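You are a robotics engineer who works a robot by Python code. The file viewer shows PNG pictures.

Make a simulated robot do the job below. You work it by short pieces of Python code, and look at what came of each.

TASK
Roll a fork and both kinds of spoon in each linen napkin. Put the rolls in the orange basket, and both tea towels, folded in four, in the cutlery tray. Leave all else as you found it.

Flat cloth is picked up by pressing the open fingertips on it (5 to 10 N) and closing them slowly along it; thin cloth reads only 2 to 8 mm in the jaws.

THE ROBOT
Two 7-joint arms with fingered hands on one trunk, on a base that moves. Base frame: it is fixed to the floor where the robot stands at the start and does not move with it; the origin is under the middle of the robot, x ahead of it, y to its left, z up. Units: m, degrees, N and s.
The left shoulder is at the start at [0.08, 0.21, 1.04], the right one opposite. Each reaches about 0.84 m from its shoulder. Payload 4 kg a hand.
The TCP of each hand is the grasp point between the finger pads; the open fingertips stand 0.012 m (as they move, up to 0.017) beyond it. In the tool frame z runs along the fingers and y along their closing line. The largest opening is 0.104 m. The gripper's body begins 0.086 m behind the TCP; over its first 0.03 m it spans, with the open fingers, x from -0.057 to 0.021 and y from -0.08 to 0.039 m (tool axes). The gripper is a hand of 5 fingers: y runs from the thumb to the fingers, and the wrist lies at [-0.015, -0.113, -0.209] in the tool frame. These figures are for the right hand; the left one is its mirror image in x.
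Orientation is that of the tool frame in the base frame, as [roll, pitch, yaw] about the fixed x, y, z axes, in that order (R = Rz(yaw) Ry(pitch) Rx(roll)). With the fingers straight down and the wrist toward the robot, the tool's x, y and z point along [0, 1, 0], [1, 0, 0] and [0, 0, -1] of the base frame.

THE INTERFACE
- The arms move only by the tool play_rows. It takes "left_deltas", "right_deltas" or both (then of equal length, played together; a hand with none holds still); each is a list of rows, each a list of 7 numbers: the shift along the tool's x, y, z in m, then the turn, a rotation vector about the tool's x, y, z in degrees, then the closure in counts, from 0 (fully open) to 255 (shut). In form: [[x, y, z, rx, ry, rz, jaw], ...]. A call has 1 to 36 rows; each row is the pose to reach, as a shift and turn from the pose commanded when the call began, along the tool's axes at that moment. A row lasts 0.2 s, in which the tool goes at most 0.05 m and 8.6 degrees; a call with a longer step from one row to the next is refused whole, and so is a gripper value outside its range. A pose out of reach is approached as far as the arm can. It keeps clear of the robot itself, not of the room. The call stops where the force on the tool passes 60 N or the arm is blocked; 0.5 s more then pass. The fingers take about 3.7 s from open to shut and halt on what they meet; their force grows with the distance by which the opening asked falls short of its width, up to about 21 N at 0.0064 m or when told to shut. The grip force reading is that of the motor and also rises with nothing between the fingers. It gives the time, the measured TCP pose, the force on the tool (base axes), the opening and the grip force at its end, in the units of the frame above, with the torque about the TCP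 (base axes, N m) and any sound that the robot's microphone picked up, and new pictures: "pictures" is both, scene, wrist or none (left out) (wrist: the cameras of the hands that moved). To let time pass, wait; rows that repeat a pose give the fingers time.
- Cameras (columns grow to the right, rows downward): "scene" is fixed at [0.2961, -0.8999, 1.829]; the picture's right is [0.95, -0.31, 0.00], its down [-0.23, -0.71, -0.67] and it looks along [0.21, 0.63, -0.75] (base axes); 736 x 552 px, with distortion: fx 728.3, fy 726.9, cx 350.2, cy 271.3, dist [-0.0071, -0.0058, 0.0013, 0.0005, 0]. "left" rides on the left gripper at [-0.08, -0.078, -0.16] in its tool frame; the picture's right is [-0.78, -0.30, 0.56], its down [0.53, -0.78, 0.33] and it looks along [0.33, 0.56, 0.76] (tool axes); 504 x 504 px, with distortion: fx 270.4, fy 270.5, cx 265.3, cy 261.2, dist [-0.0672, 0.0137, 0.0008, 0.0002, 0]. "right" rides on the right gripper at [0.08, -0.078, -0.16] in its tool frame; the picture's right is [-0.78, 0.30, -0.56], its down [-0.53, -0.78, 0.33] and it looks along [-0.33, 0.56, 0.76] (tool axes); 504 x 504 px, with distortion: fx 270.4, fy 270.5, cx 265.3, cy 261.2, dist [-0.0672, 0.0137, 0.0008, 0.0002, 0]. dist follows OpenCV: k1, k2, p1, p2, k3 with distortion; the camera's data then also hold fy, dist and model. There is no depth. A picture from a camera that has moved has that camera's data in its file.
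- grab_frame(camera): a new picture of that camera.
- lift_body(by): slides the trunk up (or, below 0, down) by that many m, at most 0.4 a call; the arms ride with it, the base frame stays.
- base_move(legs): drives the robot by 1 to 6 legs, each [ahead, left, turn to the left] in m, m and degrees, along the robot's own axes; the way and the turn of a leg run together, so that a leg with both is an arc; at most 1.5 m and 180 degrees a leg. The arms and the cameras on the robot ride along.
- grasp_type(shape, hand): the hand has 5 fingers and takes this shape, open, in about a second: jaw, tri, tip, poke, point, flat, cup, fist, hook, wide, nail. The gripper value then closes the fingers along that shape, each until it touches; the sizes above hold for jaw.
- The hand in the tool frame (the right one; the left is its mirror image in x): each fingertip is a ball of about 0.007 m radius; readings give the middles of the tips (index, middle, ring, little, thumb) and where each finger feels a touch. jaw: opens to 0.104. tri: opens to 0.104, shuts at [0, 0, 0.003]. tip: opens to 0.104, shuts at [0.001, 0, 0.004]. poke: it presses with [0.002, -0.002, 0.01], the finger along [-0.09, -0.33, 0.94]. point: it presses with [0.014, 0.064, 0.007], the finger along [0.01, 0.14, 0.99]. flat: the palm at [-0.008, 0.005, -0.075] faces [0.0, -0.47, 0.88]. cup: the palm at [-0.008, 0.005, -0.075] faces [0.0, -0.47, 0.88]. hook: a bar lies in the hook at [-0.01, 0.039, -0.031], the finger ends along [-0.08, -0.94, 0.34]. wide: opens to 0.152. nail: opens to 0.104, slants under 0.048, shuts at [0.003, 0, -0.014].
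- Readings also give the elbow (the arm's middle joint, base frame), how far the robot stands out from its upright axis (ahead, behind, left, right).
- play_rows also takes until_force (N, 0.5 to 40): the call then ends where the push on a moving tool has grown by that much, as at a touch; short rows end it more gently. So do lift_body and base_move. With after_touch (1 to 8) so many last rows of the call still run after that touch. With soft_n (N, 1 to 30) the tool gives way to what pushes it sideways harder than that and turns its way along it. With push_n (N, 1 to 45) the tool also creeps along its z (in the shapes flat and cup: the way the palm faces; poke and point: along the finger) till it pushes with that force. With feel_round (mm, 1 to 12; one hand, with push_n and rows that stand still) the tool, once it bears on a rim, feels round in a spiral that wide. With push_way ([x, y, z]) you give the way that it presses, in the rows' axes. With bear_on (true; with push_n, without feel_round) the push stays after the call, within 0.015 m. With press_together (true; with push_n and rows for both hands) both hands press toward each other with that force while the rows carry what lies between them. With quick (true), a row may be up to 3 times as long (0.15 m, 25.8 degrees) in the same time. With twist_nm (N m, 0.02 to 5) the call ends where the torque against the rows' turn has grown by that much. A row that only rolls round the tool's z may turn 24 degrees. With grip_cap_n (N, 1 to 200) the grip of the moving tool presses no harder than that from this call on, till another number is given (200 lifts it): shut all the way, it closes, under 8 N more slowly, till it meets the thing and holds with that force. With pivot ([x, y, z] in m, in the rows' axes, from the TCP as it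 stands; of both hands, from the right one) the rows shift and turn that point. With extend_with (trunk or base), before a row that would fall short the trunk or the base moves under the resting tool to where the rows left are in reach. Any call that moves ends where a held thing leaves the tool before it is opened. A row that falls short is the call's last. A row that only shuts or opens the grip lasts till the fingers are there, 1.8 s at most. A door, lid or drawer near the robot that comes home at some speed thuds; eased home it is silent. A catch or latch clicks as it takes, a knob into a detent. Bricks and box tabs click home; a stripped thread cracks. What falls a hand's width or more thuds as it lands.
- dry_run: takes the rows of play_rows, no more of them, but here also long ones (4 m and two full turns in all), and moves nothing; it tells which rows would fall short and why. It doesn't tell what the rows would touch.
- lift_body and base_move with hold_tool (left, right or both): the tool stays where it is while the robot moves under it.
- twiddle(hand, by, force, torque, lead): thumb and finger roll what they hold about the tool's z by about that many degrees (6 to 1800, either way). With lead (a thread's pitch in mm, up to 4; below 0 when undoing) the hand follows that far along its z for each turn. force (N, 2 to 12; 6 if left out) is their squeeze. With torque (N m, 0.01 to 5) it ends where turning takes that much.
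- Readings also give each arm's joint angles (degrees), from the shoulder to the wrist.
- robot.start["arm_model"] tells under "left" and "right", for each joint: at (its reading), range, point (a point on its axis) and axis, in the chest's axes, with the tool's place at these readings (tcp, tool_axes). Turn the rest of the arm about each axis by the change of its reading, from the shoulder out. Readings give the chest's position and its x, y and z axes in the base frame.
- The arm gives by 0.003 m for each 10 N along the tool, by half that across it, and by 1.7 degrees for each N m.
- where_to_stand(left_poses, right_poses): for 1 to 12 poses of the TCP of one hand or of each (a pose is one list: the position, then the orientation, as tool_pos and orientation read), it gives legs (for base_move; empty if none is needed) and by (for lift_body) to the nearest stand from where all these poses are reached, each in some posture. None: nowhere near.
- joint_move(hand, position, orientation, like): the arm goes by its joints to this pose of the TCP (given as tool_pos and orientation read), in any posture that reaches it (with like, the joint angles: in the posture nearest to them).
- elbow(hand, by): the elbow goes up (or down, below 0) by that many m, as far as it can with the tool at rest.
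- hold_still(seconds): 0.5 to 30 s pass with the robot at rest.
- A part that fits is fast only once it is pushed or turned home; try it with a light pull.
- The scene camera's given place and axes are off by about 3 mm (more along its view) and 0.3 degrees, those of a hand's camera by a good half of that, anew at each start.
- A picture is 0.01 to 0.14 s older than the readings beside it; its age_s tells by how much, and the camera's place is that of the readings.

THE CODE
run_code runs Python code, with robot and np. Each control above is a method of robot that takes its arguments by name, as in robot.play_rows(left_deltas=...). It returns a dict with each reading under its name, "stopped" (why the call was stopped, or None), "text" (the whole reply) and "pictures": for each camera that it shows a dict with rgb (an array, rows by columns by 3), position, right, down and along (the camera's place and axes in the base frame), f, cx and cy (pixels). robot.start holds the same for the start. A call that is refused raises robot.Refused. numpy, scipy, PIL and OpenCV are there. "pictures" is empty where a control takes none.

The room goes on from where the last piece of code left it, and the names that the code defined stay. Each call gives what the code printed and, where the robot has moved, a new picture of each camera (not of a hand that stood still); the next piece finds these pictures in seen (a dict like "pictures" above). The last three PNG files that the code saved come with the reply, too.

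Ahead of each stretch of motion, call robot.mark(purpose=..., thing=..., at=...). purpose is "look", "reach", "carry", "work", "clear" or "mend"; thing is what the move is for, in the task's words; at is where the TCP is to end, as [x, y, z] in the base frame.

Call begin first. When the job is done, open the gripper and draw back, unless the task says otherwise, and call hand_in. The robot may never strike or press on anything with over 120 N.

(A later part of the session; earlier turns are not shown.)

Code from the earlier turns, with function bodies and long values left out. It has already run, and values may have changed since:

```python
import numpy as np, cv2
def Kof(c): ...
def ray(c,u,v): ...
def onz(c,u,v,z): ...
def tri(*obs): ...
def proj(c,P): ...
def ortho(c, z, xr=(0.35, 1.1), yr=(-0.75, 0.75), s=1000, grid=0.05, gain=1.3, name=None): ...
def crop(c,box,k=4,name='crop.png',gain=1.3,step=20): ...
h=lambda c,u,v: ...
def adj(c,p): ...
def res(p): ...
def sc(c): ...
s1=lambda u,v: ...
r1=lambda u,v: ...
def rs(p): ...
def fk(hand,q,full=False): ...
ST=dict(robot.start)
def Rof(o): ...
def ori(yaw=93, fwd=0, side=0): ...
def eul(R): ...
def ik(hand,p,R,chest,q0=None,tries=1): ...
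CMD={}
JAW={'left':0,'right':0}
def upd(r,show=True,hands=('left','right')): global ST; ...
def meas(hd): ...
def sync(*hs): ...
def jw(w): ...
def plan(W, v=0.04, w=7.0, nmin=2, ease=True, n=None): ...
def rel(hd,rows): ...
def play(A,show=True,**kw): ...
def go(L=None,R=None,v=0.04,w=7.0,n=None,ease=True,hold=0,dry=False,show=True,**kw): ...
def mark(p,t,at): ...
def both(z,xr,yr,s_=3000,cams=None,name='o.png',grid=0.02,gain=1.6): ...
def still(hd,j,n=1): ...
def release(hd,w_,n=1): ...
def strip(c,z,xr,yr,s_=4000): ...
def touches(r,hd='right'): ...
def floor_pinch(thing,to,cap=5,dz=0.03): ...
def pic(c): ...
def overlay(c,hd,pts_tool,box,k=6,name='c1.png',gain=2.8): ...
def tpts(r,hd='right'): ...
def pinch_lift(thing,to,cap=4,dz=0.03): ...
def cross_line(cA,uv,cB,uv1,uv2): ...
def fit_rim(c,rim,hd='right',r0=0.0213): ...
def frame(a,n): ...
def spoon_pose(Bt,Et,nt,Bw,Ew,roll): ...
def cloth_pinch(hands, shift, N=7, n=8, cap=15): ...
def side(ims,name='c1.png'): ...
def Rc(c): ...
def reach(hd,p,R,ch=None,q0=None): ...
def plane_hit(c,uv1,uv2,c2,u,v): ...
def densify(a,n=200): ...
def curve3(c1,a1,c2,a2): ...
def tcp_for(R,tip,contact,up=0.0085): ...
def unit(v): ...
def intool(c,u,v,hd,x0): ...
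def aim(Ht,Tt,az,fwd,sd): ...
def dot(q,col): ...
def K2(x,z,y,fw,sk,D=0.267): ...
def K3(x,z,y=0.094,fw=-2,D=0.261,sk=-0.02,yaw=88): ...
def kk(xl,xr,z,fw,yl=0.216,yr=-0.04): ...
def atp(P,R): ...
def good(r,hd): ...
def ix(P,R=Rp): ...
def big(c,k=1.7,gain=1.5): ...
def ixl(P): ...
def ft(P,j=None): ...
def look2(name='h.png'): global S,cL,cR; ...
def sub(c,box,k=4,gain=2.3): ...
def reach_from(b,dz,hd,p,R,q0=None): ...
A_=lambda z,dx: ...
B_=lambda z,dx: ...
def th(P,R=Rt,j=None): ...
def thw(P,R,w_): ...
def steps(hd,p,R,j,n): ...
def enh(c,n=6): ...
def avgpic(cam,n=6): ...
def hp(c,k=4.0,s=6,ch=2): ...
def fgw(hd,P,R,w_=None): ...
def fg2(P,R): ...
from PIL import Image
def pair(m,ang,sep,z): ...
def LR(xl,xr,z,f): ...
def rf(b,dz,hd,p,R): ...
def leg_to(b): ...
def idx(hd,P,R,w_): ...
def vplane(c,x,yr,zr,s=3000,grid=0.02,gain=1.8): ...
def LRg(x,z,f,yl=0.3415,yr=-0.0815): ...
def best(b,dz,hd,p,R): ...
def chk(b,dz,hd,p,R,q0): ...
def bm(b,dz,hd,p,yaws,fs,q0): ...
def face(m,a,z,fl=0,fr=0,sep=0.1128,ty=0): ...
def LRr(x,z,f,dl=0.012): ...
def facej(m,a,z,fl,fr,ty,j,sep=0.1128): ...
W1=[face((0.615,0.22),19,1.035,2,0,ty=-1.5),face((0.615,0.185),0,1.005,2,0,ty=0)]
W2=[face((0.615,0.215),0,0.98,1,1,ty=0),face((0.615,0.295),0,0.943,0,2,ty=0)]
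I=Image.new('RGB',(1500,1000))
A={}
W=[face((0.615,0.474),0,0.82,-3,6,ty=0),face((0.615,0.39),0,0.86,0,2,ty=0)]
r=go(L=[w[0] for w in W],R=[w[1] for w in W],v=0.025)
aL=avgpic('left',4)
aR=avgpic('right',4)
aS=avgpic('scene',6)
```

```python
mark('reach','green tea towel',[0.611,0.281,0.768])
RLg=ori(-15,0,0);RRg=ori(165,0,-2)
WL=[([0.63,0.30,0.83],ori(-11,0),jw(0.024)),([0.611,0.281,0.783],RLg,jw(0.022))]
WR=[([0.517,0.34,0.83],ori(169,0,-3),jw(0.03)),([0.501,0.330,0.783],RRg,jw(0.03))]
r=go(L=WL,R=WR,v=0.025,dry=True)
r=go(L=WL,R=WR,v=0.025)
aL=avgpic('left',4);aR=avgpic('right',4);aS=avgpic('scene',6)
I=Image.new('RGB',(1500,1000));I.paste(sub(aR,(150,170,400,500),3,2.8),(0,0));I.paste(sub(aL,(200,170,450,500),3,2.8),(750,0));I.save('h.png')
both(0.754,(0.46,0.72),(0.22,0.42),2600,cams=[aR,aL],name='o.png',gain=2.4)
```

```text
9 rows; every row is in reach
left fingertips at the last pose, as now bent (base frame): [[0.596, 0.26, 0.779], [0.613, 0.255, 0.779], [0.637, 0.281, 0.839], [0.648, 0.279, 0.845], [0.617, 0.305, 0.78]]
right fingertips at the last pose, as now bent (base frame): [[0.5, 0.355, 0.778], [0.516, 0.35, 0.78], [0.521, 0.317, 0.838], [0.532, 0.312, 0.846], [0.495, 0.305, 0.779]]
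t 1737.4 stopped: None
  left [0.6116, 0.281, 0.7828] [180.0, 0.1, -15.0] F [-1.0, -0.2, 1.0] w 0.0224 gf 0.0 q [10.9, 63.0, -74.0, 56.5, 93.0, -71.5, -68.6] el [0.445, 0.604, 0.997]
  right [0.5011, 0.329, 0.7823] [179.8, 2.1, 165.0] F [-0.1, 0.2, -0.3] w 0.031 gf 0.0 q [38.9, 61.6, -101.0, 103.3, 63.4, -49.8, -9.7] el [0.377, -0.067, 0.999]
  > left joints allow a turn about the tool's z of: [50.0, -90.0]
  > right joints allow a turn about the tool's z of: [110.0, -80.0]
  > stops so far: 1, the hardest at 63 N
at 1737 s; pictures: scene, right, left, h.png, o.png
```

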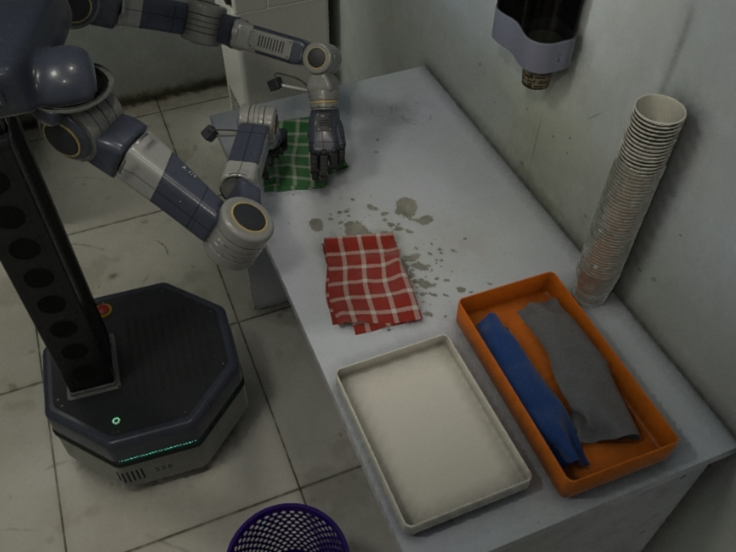

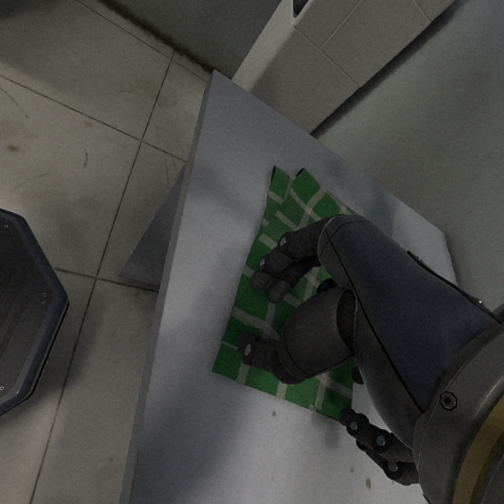

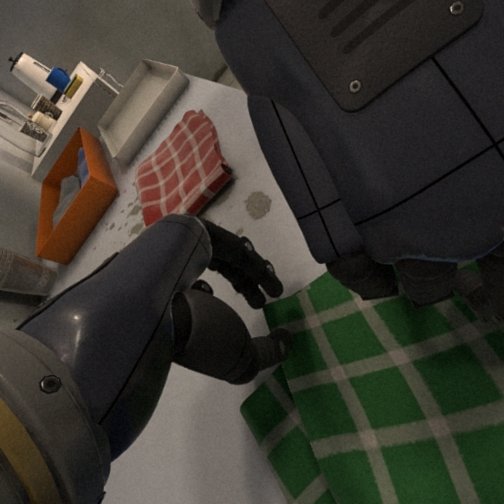

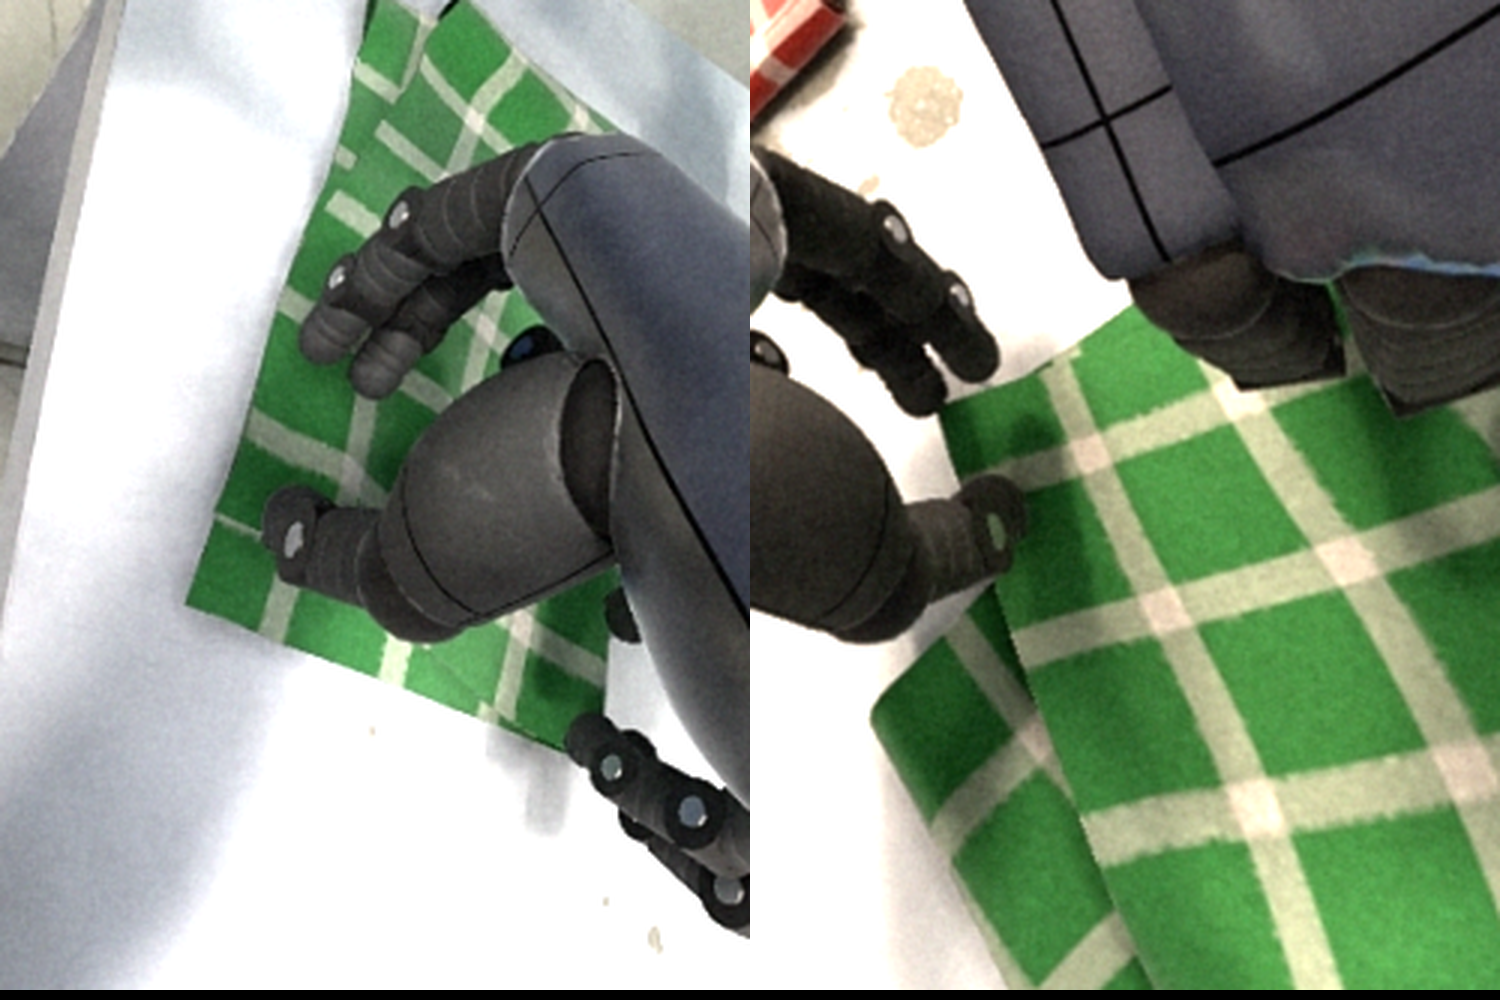

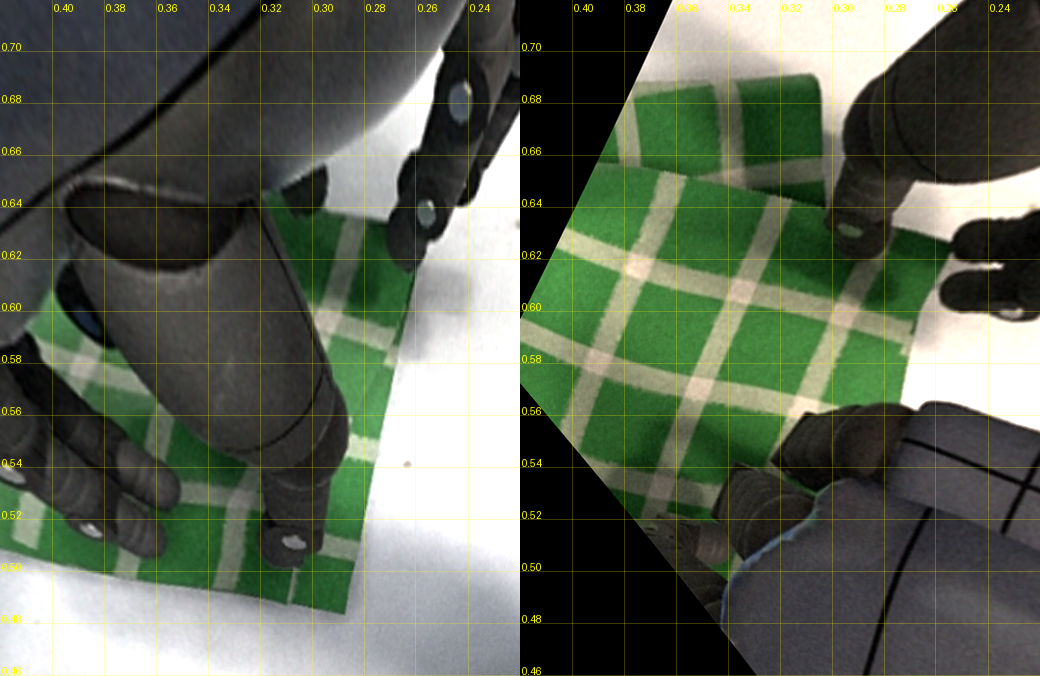

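```python
r=go(L=[([0.6105,0.2825,0.768],RLg,None)],R=[([0.5035,0.335,0.767],RRg,None)],v=0.012,show=False)
u=np.array([np.sin(np.radians(15)),np.cos(np.radians(15)),0])
r=cloth_pinch(['left','right'],{'left':u*0.009,'right':u*0.012},N=6,n=7,cap=18)
print(good(r,'left'),good(r,'right'))
sync()
if not r['stopped']:
    mark('work','green tea towel',[0.67,0.33,0.77])
    pl=CMD['left'][0].copy();pr=CMD['right'][0].copy()
    r=go(L=[(pl+[0.003,0.006,0.035],RLg,None)],R=[(pr+[0.003,0.006,0.035],RRg,None)],v=0.012)
    print(good(r,'left'),good(r,'right'))
aL=avgpic('left',4);aR=avgpic('right',4);aS=avgpic('scene',6)
I=Image.new('RGB',(1500,1000));I.paste(sub(aR,(150,170,400,500),3,2.8),(0,0));I.paste(sub(aL,(200,170,450,500),3,2.8),(750,0));I.save('h.png')
sub(aS,(240,90,380,220),6,1.8).save('s.png')
```

```text
t 1739.9 stopped: None
  left [0.6105, 0.2821, 0.7641] [180.0, 0.0, -15.0] F [-0.9, 0.0, 4.3] w 0.0224 gf 0.0 q [10.7, 61.7, -75.3, 54.7, 93.5, -69.6, -70.8] el [0.442, 0.602, 0.992]
  right [0.5034, 0.3351, 0.7638] [179.6, 2.2, 165.0] F [-1.4, -0.7, 7.9] w 0.0284 gf 0.0 q [37.8, 59.3, -102.2, 100.4, 61.8, -47.8, -10.7] el [0.376, -0.06, 0.989]
  > left_mean force: [-1.17, 0.09, 2.26]
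  > right_mean force: [-1.27, -0.49, 4.34]
  > left joints allow a turn about the tool's z of: [50.0, -80.0]
  > right joints allow a turn about the tool's z of: [110.0, -80.0]
  > stops so far: 1, the hardest at 63 N
t 1742.4 stopped: None
  left [0.6127, 0.2905, 0.7622] [179.9, 0.1, -15.0] F [-0.8, -1.8, 5.9] w 0.002 gf 18.2 q [11.6, 61.4, -75.0, 54.4, 93.6, -70.3, -72.0] el [0.44, 0.606, 0.99]
  right [0.5073, 0.3462, 0.7625] [179.5, 2.2, 165.1] F [-0.3, 0.1, 6.0] w 0.0088 gf 18.2 q [35.2, 58.9, -101.1, 98.7, 61.2, -47.8, -9.9] el [0.383, -0.05, 0.986]
  > left_mean force: [-0.68, -1.85, 6.09]
  > right_mean force: [-0.94, -0.58, 6.0]
  > left joints allow a turn about the tool's z of: [50.0, -80.0]
  > right joints allow a turn about the tool's z of: [110.0, -80.0]
  > stops so far: 1, the hardest at 63 N
left [[-0.0088, 0.0061, 0.0028], [0.0088, 0.0021, 0.002], [0.0251, -0.0057, -0.0644], [0.0368, -0.006, -0.0692], [-0.0009, 0.0002, 0.0002]]
right [[0.0081, 0.0084, 0.0035], [-0.0096, 0.0094, 0.0018], [-0.0251, -0.0036, -0.0643], [-0.0369, -0.0045, -0.0711], [0.0012, -0.0046, 0.0]]
(0.01, 0.0102) (0.0151, 0.0151)
t 1743.4 stopped: stopped in row 4 (left hand): the held thing left the tool; the commanded pose is now the measured one
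  left [0.6156, 0.2961, 0.7863] [180.0, 0.0, -15.0] F [0.2, -1.3, -0.1] w 0.0004 gf 18.4 q [13.0, 63.2, -74.0, 57.2, 93.5, -72.6, -69.7] el [0.443, 0.613, 0.998]
  right [0.509, 0.3507, 0.7865] [-179.4, 2.0, 165.1] F [-0.6, -0.2, -0.6] w 0.0068 gf 18.2 q [33.0, 61.5, -97.6, 100.3, 62.8, -51.8, -7.4] el [0.394, -0.046, 0.998]
  > left joints allow a turn about the tool's z of: [50.0, -80.0]
  > right joints allow a turn about the tool's z of: [100.0, -80.0]
  > stops so far: 1, the hardest at 63 N
  > stopped in row 4 (left hand): the held thing left the tool; the commanded pose is now the measured one
(0.0097, 0.0097) (0.0149, 0.0149)
at 1743 s; pictures: scene, right, left, h.png, s.png
```

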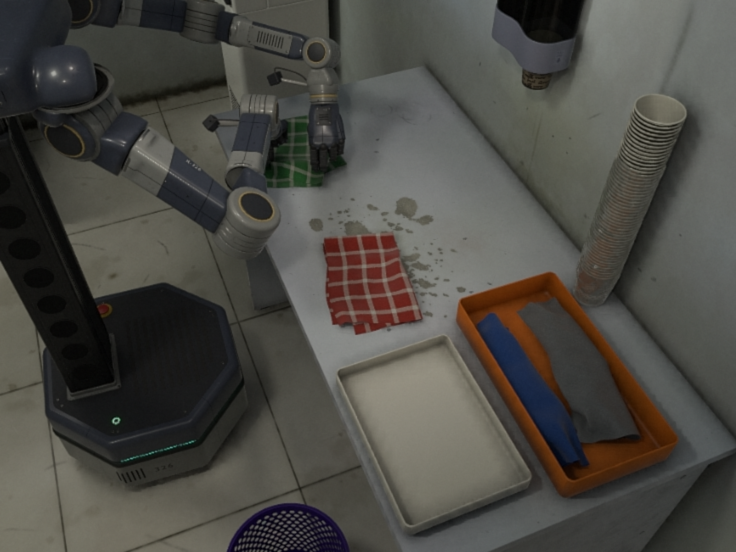

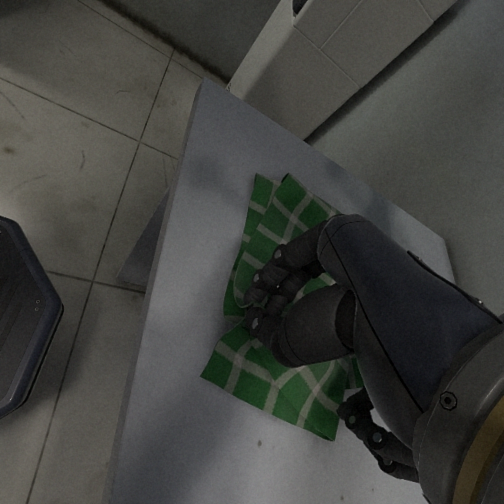

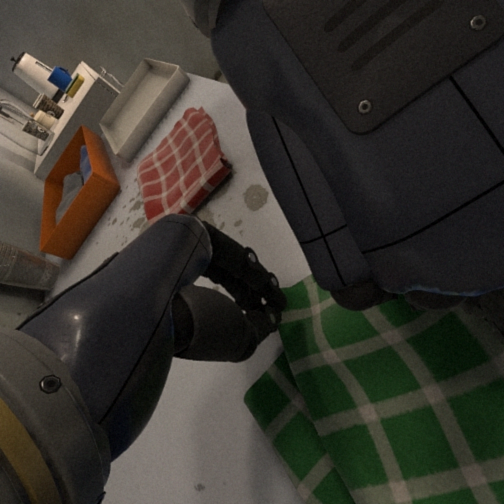

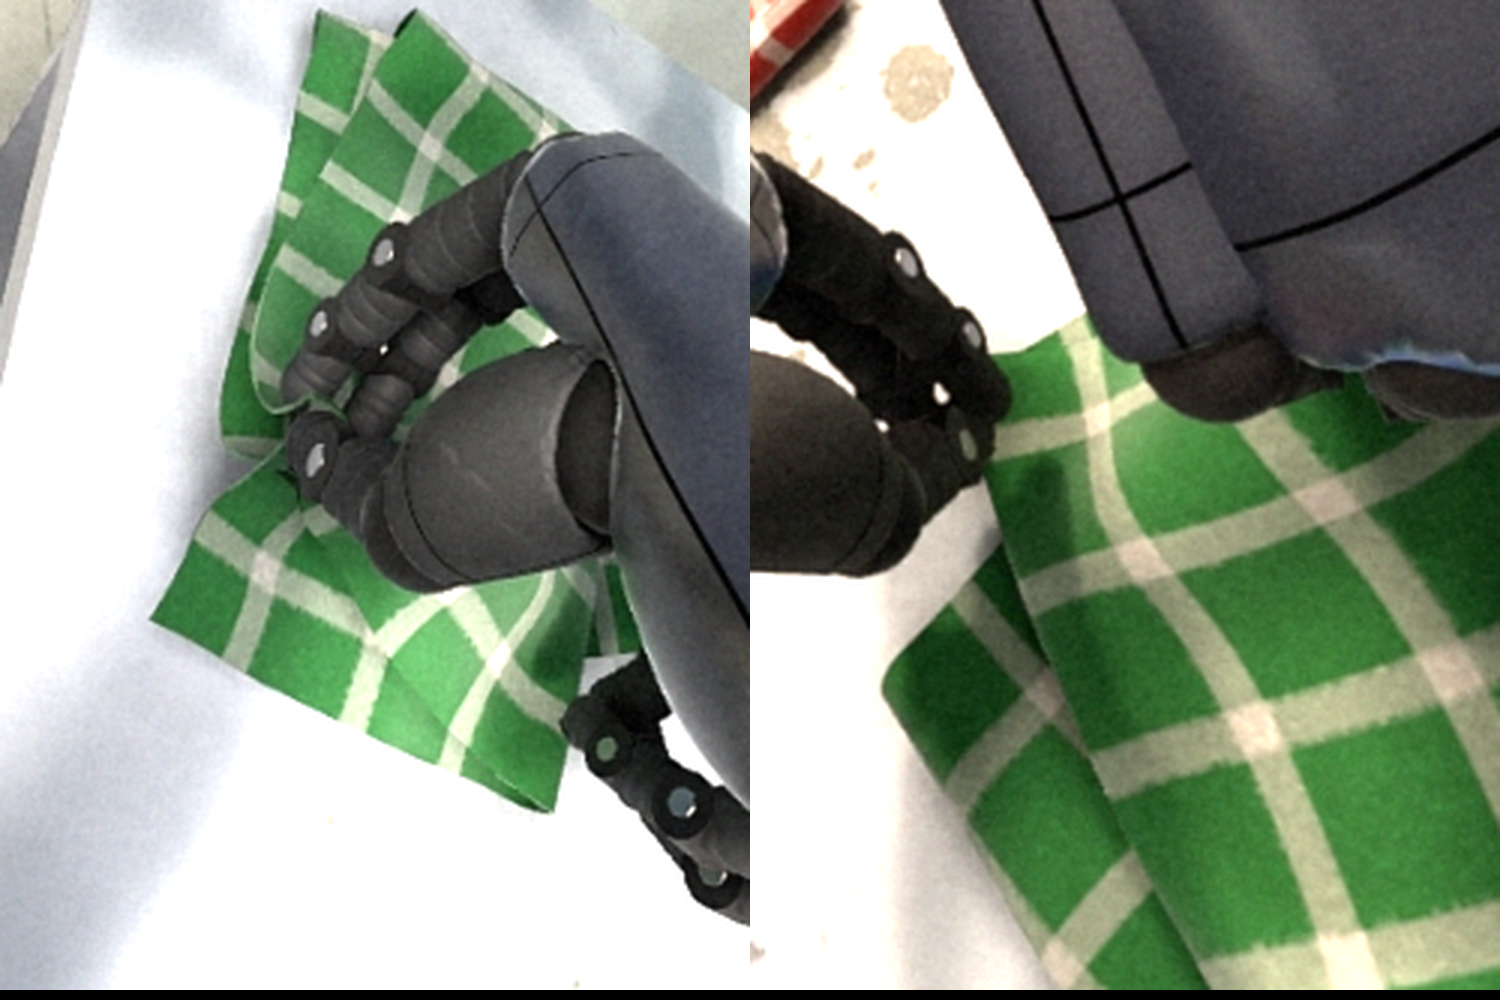

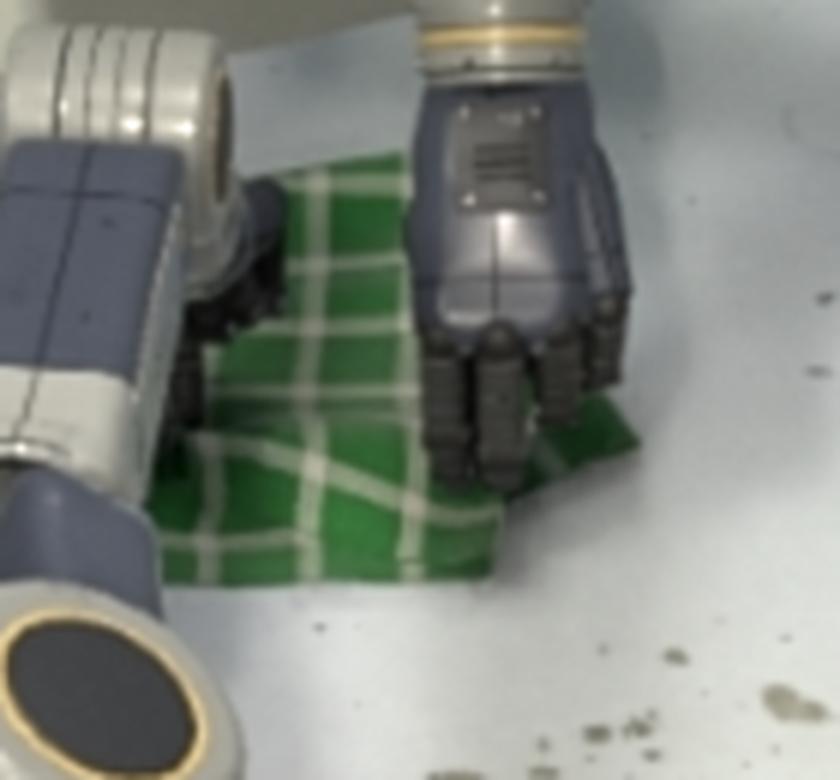

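```python
mark('mend','green tea towel',[0.503,0.328,0.768])
JAW['left']=255
WL=[([0.6125,0.293,0.79],RLg,jw(0.031))]
WR=[([0.502,0.334,0.770],RRg,None)]
r=go(L=WL,R=WR,v=0.012,show=False)
p,R=CMD['right']
a=[(p+np.array([-0.002,-0.008,0.002])*(i+1)/3,R,255+(jw(0.044)-255)*(i+1)/3) for i in range(3)];a+=[a[-1]]*2
r=play({'right':a},show=False)
r=go(R=[([0.502,0.328,0.785],RRg,None)],v=0.012)
aL=avgpic('left',4);aR=avgpic('right',4);aS=avgpic('scene',6)
I=Image.new('RGB',(1500,1000));I.paste(sub(aR,(150,170,400,500),3,2.8),(0,0));I.paste(sub(aL,(200,170,450,500),3,2.8),(750,0));I.save('h.png')
both(0.754,(0.46,0.72),(0.22,0.42),2600,cams=[aR,aL],name='o.png',gain=2.4)
def tipsw(hd): 
    p,R=meas(hd);return (R.apply(np.array(ST[hd+'_fingertips']))+p).round(4)[[0,1,4]].tolist()
print(tipsw('left'),tipsw('right'))
```

```text
t 1747.6 stopped: None
  right [0.5016, 0.3278, 0.7848] [-179.9, 1.9, 165.1] F [-1.5, -0.1, -0.9] w 0.0447 gf 0.1 q [39.1, 60.9, -99.8, 103.4, 63.7, -51.4, -10.4] el [0.3751, -0.066, 0.995]
  > right joints allow a turn about the tool's z of: [100.0, -90.0]
  > stops so far: 1, the hardest at 63 N
[[0.5975, 0.2741, 0.786], [0.615, 0.2689, 0.7855], [0.6182, 0.3159, 0.7876]] [[0.5007, 0.3576, 0.7803], [0.5175, 0.3538, 0.7804], [0.4942, 0.2985, 0.7819]]
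at 1748 s; pictures: scene, right, left, h.png, o.png
```

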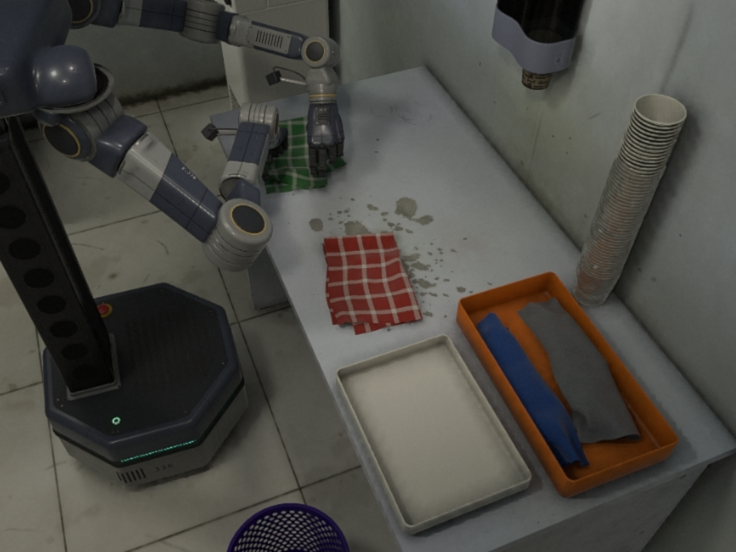

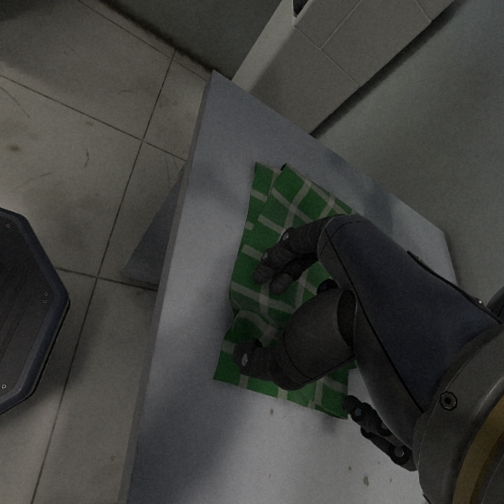

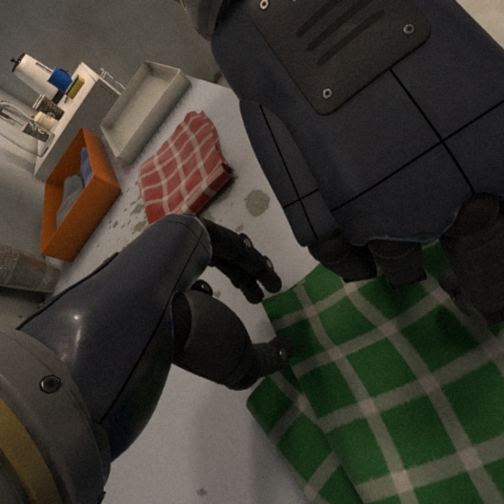

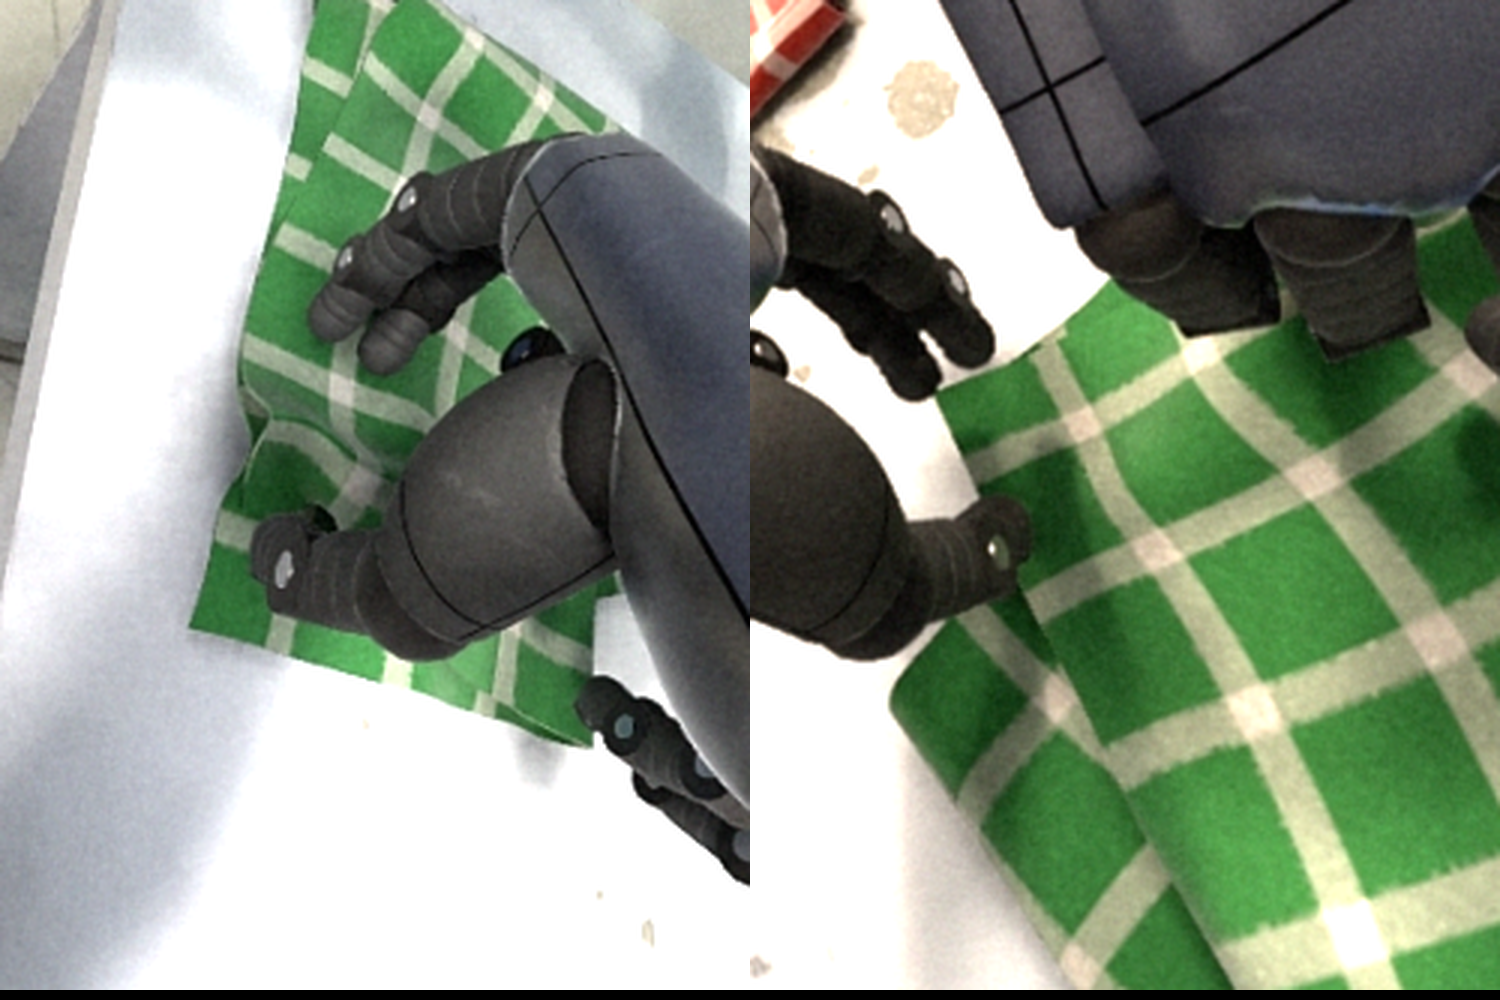

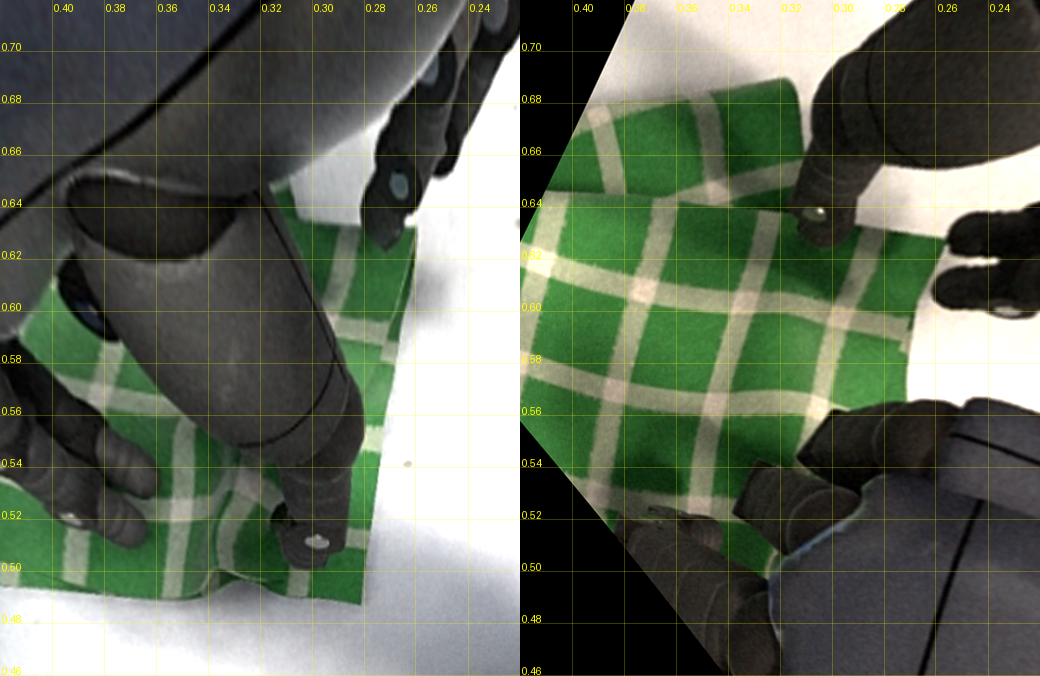

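```python
r=go(L=[([0.6115,0.2925,0.768],RLg,None)],R=[([0.505,0.327,0.767],RRg,None)],v=0.012,show=False)
r=cloth_pinch(['left','right'],{'left':u*0.014,'right':u*0.008},N=8,n=10,cap=18)
print(good(r,'left'),good(r,'right'))
sync()
if not r['stopped'] and good(r,'left')[0]>0.012 and good(r,'right')[0]>0.012:
    mark('work','green tea towel',[0.67,0.33,0.77])
    pl=CMD['left'][0].copy();pr=CMD['right'][0].copy()
    r=go(L=[(pl+[0.003,0.006,0.035],RLg,None)],R=[(pr+[0.003,0.006,0.035],RRg,None)],v=0.012)
    print(good(r,'left'),good(r,'right'))
aL=avgpic('left',4);aR=avgpic('right',4);aS=avgpic('scene',6)
I=Image.new('RGB',(1500,1000));I.paste(sub(aR,(150,170,400,500),3,2.8),(0,0));I.paste(sub(aL,(200,170,450,500),3,2.8),(750,0));I.save('h.png')
sub(aS,(240,90,380,220),6,1.8).save('s.png')
```

```text
t 1750.0 stopped: None
  left [0.6115, 0.2919, 0.7648] [-179.9, 0.0, -15.0] F [-0.4, 0.6, 7.7] w 0.0297 gf 0.1 q [11.9, 60.9, -73.9, 55.3, 92.1, -71.0, -71.4] el [0.439, 0.607, 0.988]
  right [0.505, 0.3278, 0.7633] [179.4, 1.9, 165.1] F [-0.3, -0.6, 8.7] w 0.044 gf 0.1 q [39.7, 58.3, -101.7, 100.3, 63.0, -48.3, -13.6] el [0.368, -0.064, 0.984]
  > left_mean force: [-0.38, 0.41, 3.89]
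  > right_mean force: [-0.4, -0.53, 4.91]
  > left joints allow a turn about the tool's z of: [50.0, -90.0]
  > right joints allow a turn about the tool's z of: [120.0, -90.0]
  > stops so far: 1, the hardest at 63 N
t 1752.8 stopped: None
  left [0.6141, 0.3043, 0.7636] [179.7, 0.1, -15.0] F [-0.5, -2.4, 8.3] w 0.0099 gf 17.8 q [13.6, 60.5, -73.5, 55.3, 92.3, -72.0, -73.0] el [0.435, 0.614, 0.986]
  right [0.5066, 0.3346, 0.7633] [179.8, 1.9, 165.0] F [-1.0, -1.0, 8.4] w 0.0097 gf 17.6 q [37.6, 58.3, -100.8, 99.4, 62.4, -49.0, -12.3] el [0.375, -0.057, 0.984]
  > left_mean force: [-0.49, -2.33, 8.2]
  > right_mean force: [-0.99, -1.28, 8.54]
  > left joints allow a turn about the tool's z of: [50.0, -100.0]
  > right joints allow a turn about the tool's z of: [110.0, -90.0]
  > stops so far: 1, the hardest at 63 N
left [[-0.0089, 0.011, 0.0035], [0.0093, 0.0101, 0.0026], [0.0241, -0.0042, -0.0661], [0.0369, -0.0063, -0.0709], [-0.0022, -0.004, 0.0]]
right [[0.008, 0.0097, 0.003], [-0.0091, 0.0081, 0.0031], [-0.025, -0.0042, -0.0651], [-0.0377, -0.0058, -0.0699], [0.0011, -0.0054, -0.0004]]
(0.0168, 0.0168) (0.0169, 0.0169)
t 1754.4 stopped: None
  left [0.6185, 0.3119, 0.7961] [180.0, 0.1, -15.0] F [-1.6, -0.8, -0.2] w 0.0055 gf 17.7 q [15.1, 63.1, -72.0, 58.5, 92.4, -75.4, -70.0] el [0.439, 0.622, 0.997]
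  right [0.5099, 0.3408, 0.7946] [-179.9, 1.9, 165.1] F [-0.1, -0.8, -2.1] w 0.0068 gf 18.1 q [35.4, 61.2, -96.5, 101.7, 64.2, -53.2, -9.5] el [0.387, -0.054, 0.996]
  > left joints allow a turn about the tool's z of: [60.0, -90.0]
  > right joints allow a turn about the tool's z of: [100.0, -90.0]
  > stops so far: 1, the hardest at 63 N
(0.015, 0.0162) (0.0173, 0.0173)
at 1755 s; pictures: scene, right, left, h.png, s.png
```

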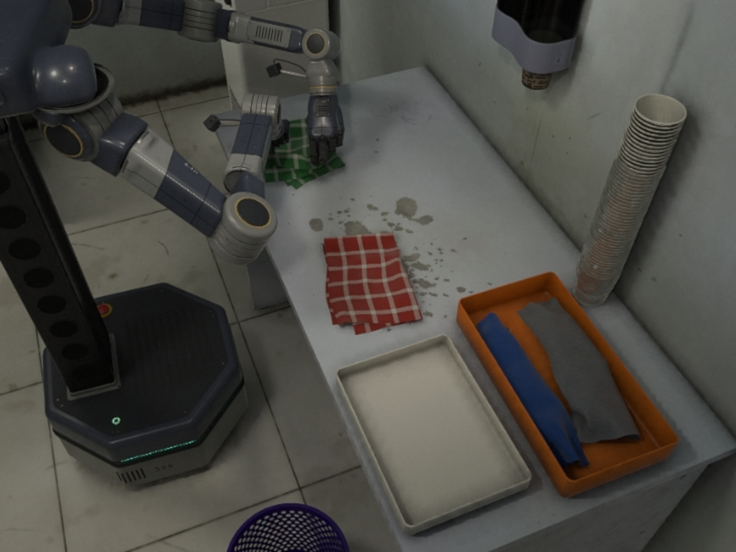

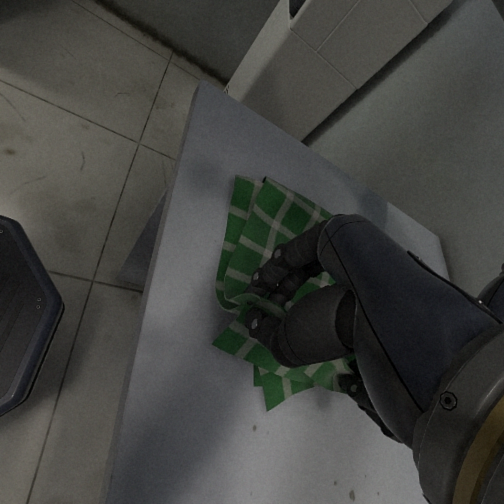

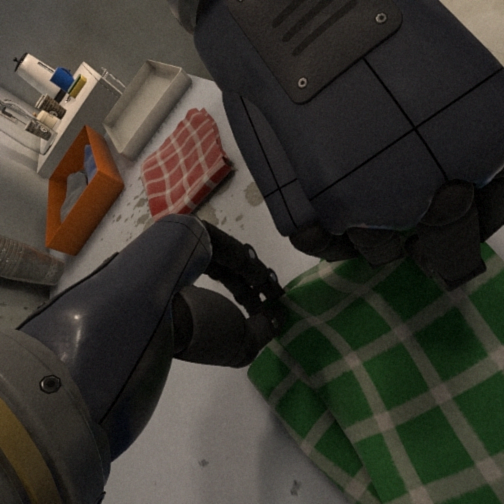

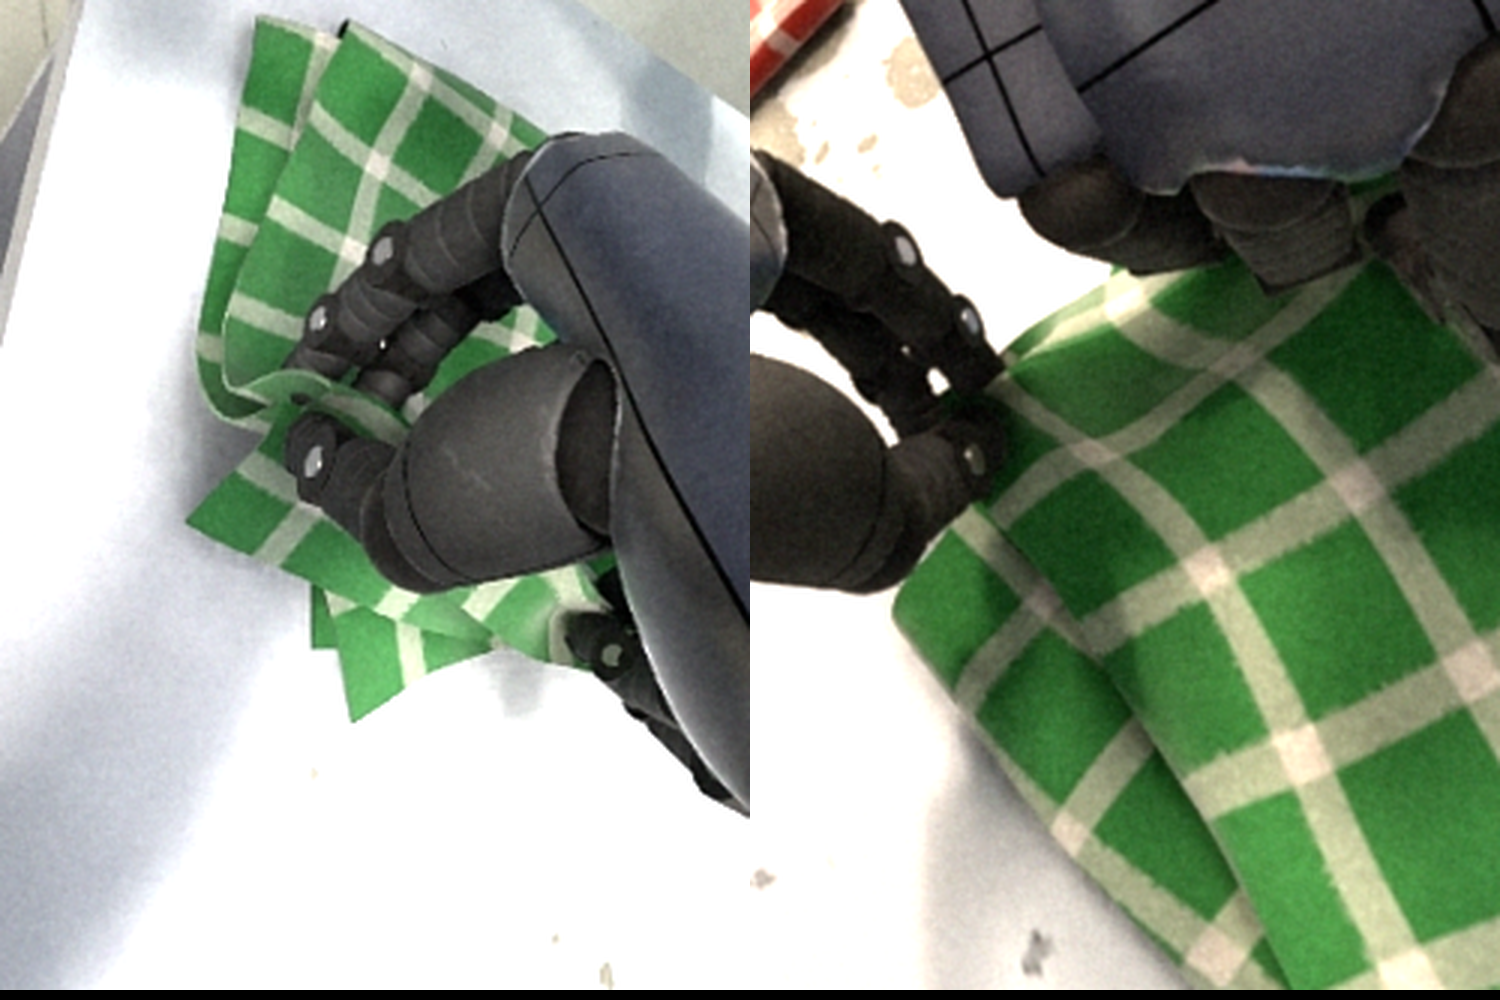

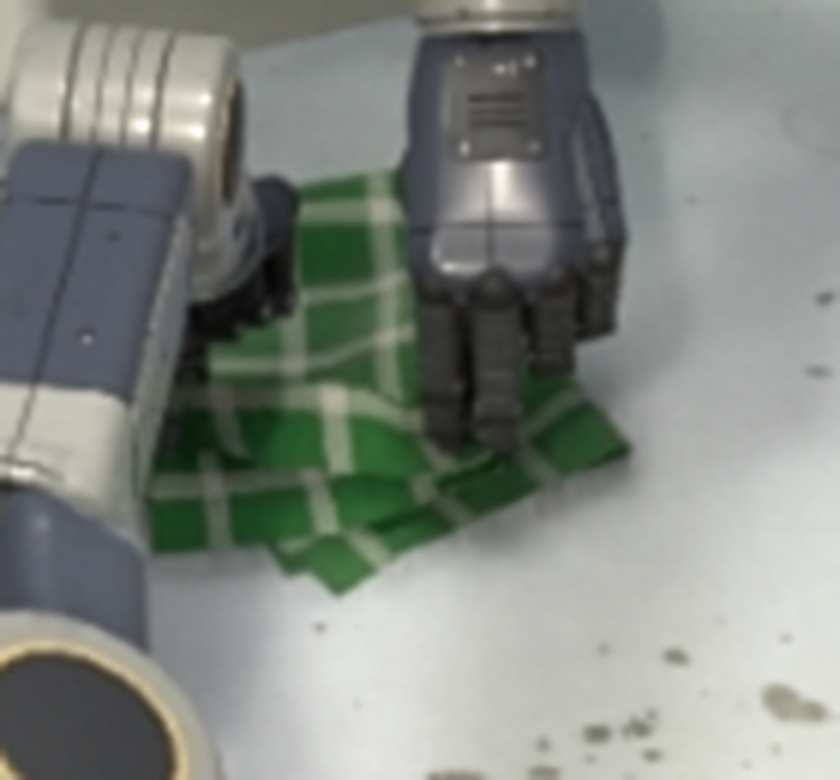

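```python
def pair(m,a,z,sep=0.1125,yl=0,yr=0,fl=0,fr=0,sr=-2):
    d=np.array([np.cos(np.radians(a)),np.sin(np.radians(a)),0]);c=np.array([m[0],m[1],z])
    return (c+d*sep/2,ori(a+yl,fl),None),(c-d*sep/2,ori(180+a+yr,fr,sr),None)
W=[pair((0.57,0.355),-10,0.85),pair((0.583,0.41),-2,0.895)]
r=go(L=[w[0] for w in W],R=[w[1] for w in W],v=0.02,w=4,dry=True)
r=go(L=[w[0] for w in W],R=[w[1] for w in W],v=0.02,w=4)
print(good(r,'left'),good(r,'right'))
aL=avgpic('left',4);aR=avgpic('right',4);aS=avgpic('scene',6)
both(0.754,(0.46,0.76),(0.2,0.56),1900,cams=[aS,aR,aL],name='o.png',gain=2.0)
```

```text
10 rows; every row is in reach
left fingertips at the last pose, as now bent (base frame): [[0.631, 0.398, 0.888], [0.648, 0.402, 0.89], [0.665, 0.412, 0.958], [0.677, 0.413, 0.963], [0.638, 0.412, 0.891]]
right fingertips at the last pose, as now bent (base frame): [[0.519, 0.423, 0.886], [0.537, 0.422, 0.888], [0.55, 0.408, 0.957], [0.562, 0.406, 0.962], [0.525, 0.408, 0.89]]
t 1757.5 stopped: None
  left [0.6396, 0.4094, 0.8922] [-179.9, -0.1, -2.1] F [-0.9, -1.0, -0.1] w 0.0055 gf 18.1 q [30.9, 70.4, -68.2, 70.0, 94.8, -82.4, -58.0] el [0.42, 0.695, 1.031]
  right [0.5274, 0.4129, 0.8906] [-179.8, 2.0, 177.7] F [-1.7, -0.4, -0.6] w 0.0062 gf 17.4 q [16.8, 73.5, -81.1, 91.5, 82.4, -63.0, -18.3] el [0.452, 0.013, 1.05]
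  > left joints allow a turn about the tool's z of: [100.0, -90.0]
  > right joints allow a turn about the tool's z of: [180.0, -90.0]
  > stops so far: 1, the hardest at 63 N
(0.0143, 0.0158) (0.0168, 0.0168)
at 1758 s; pictures: scene, right, left, o.png
```

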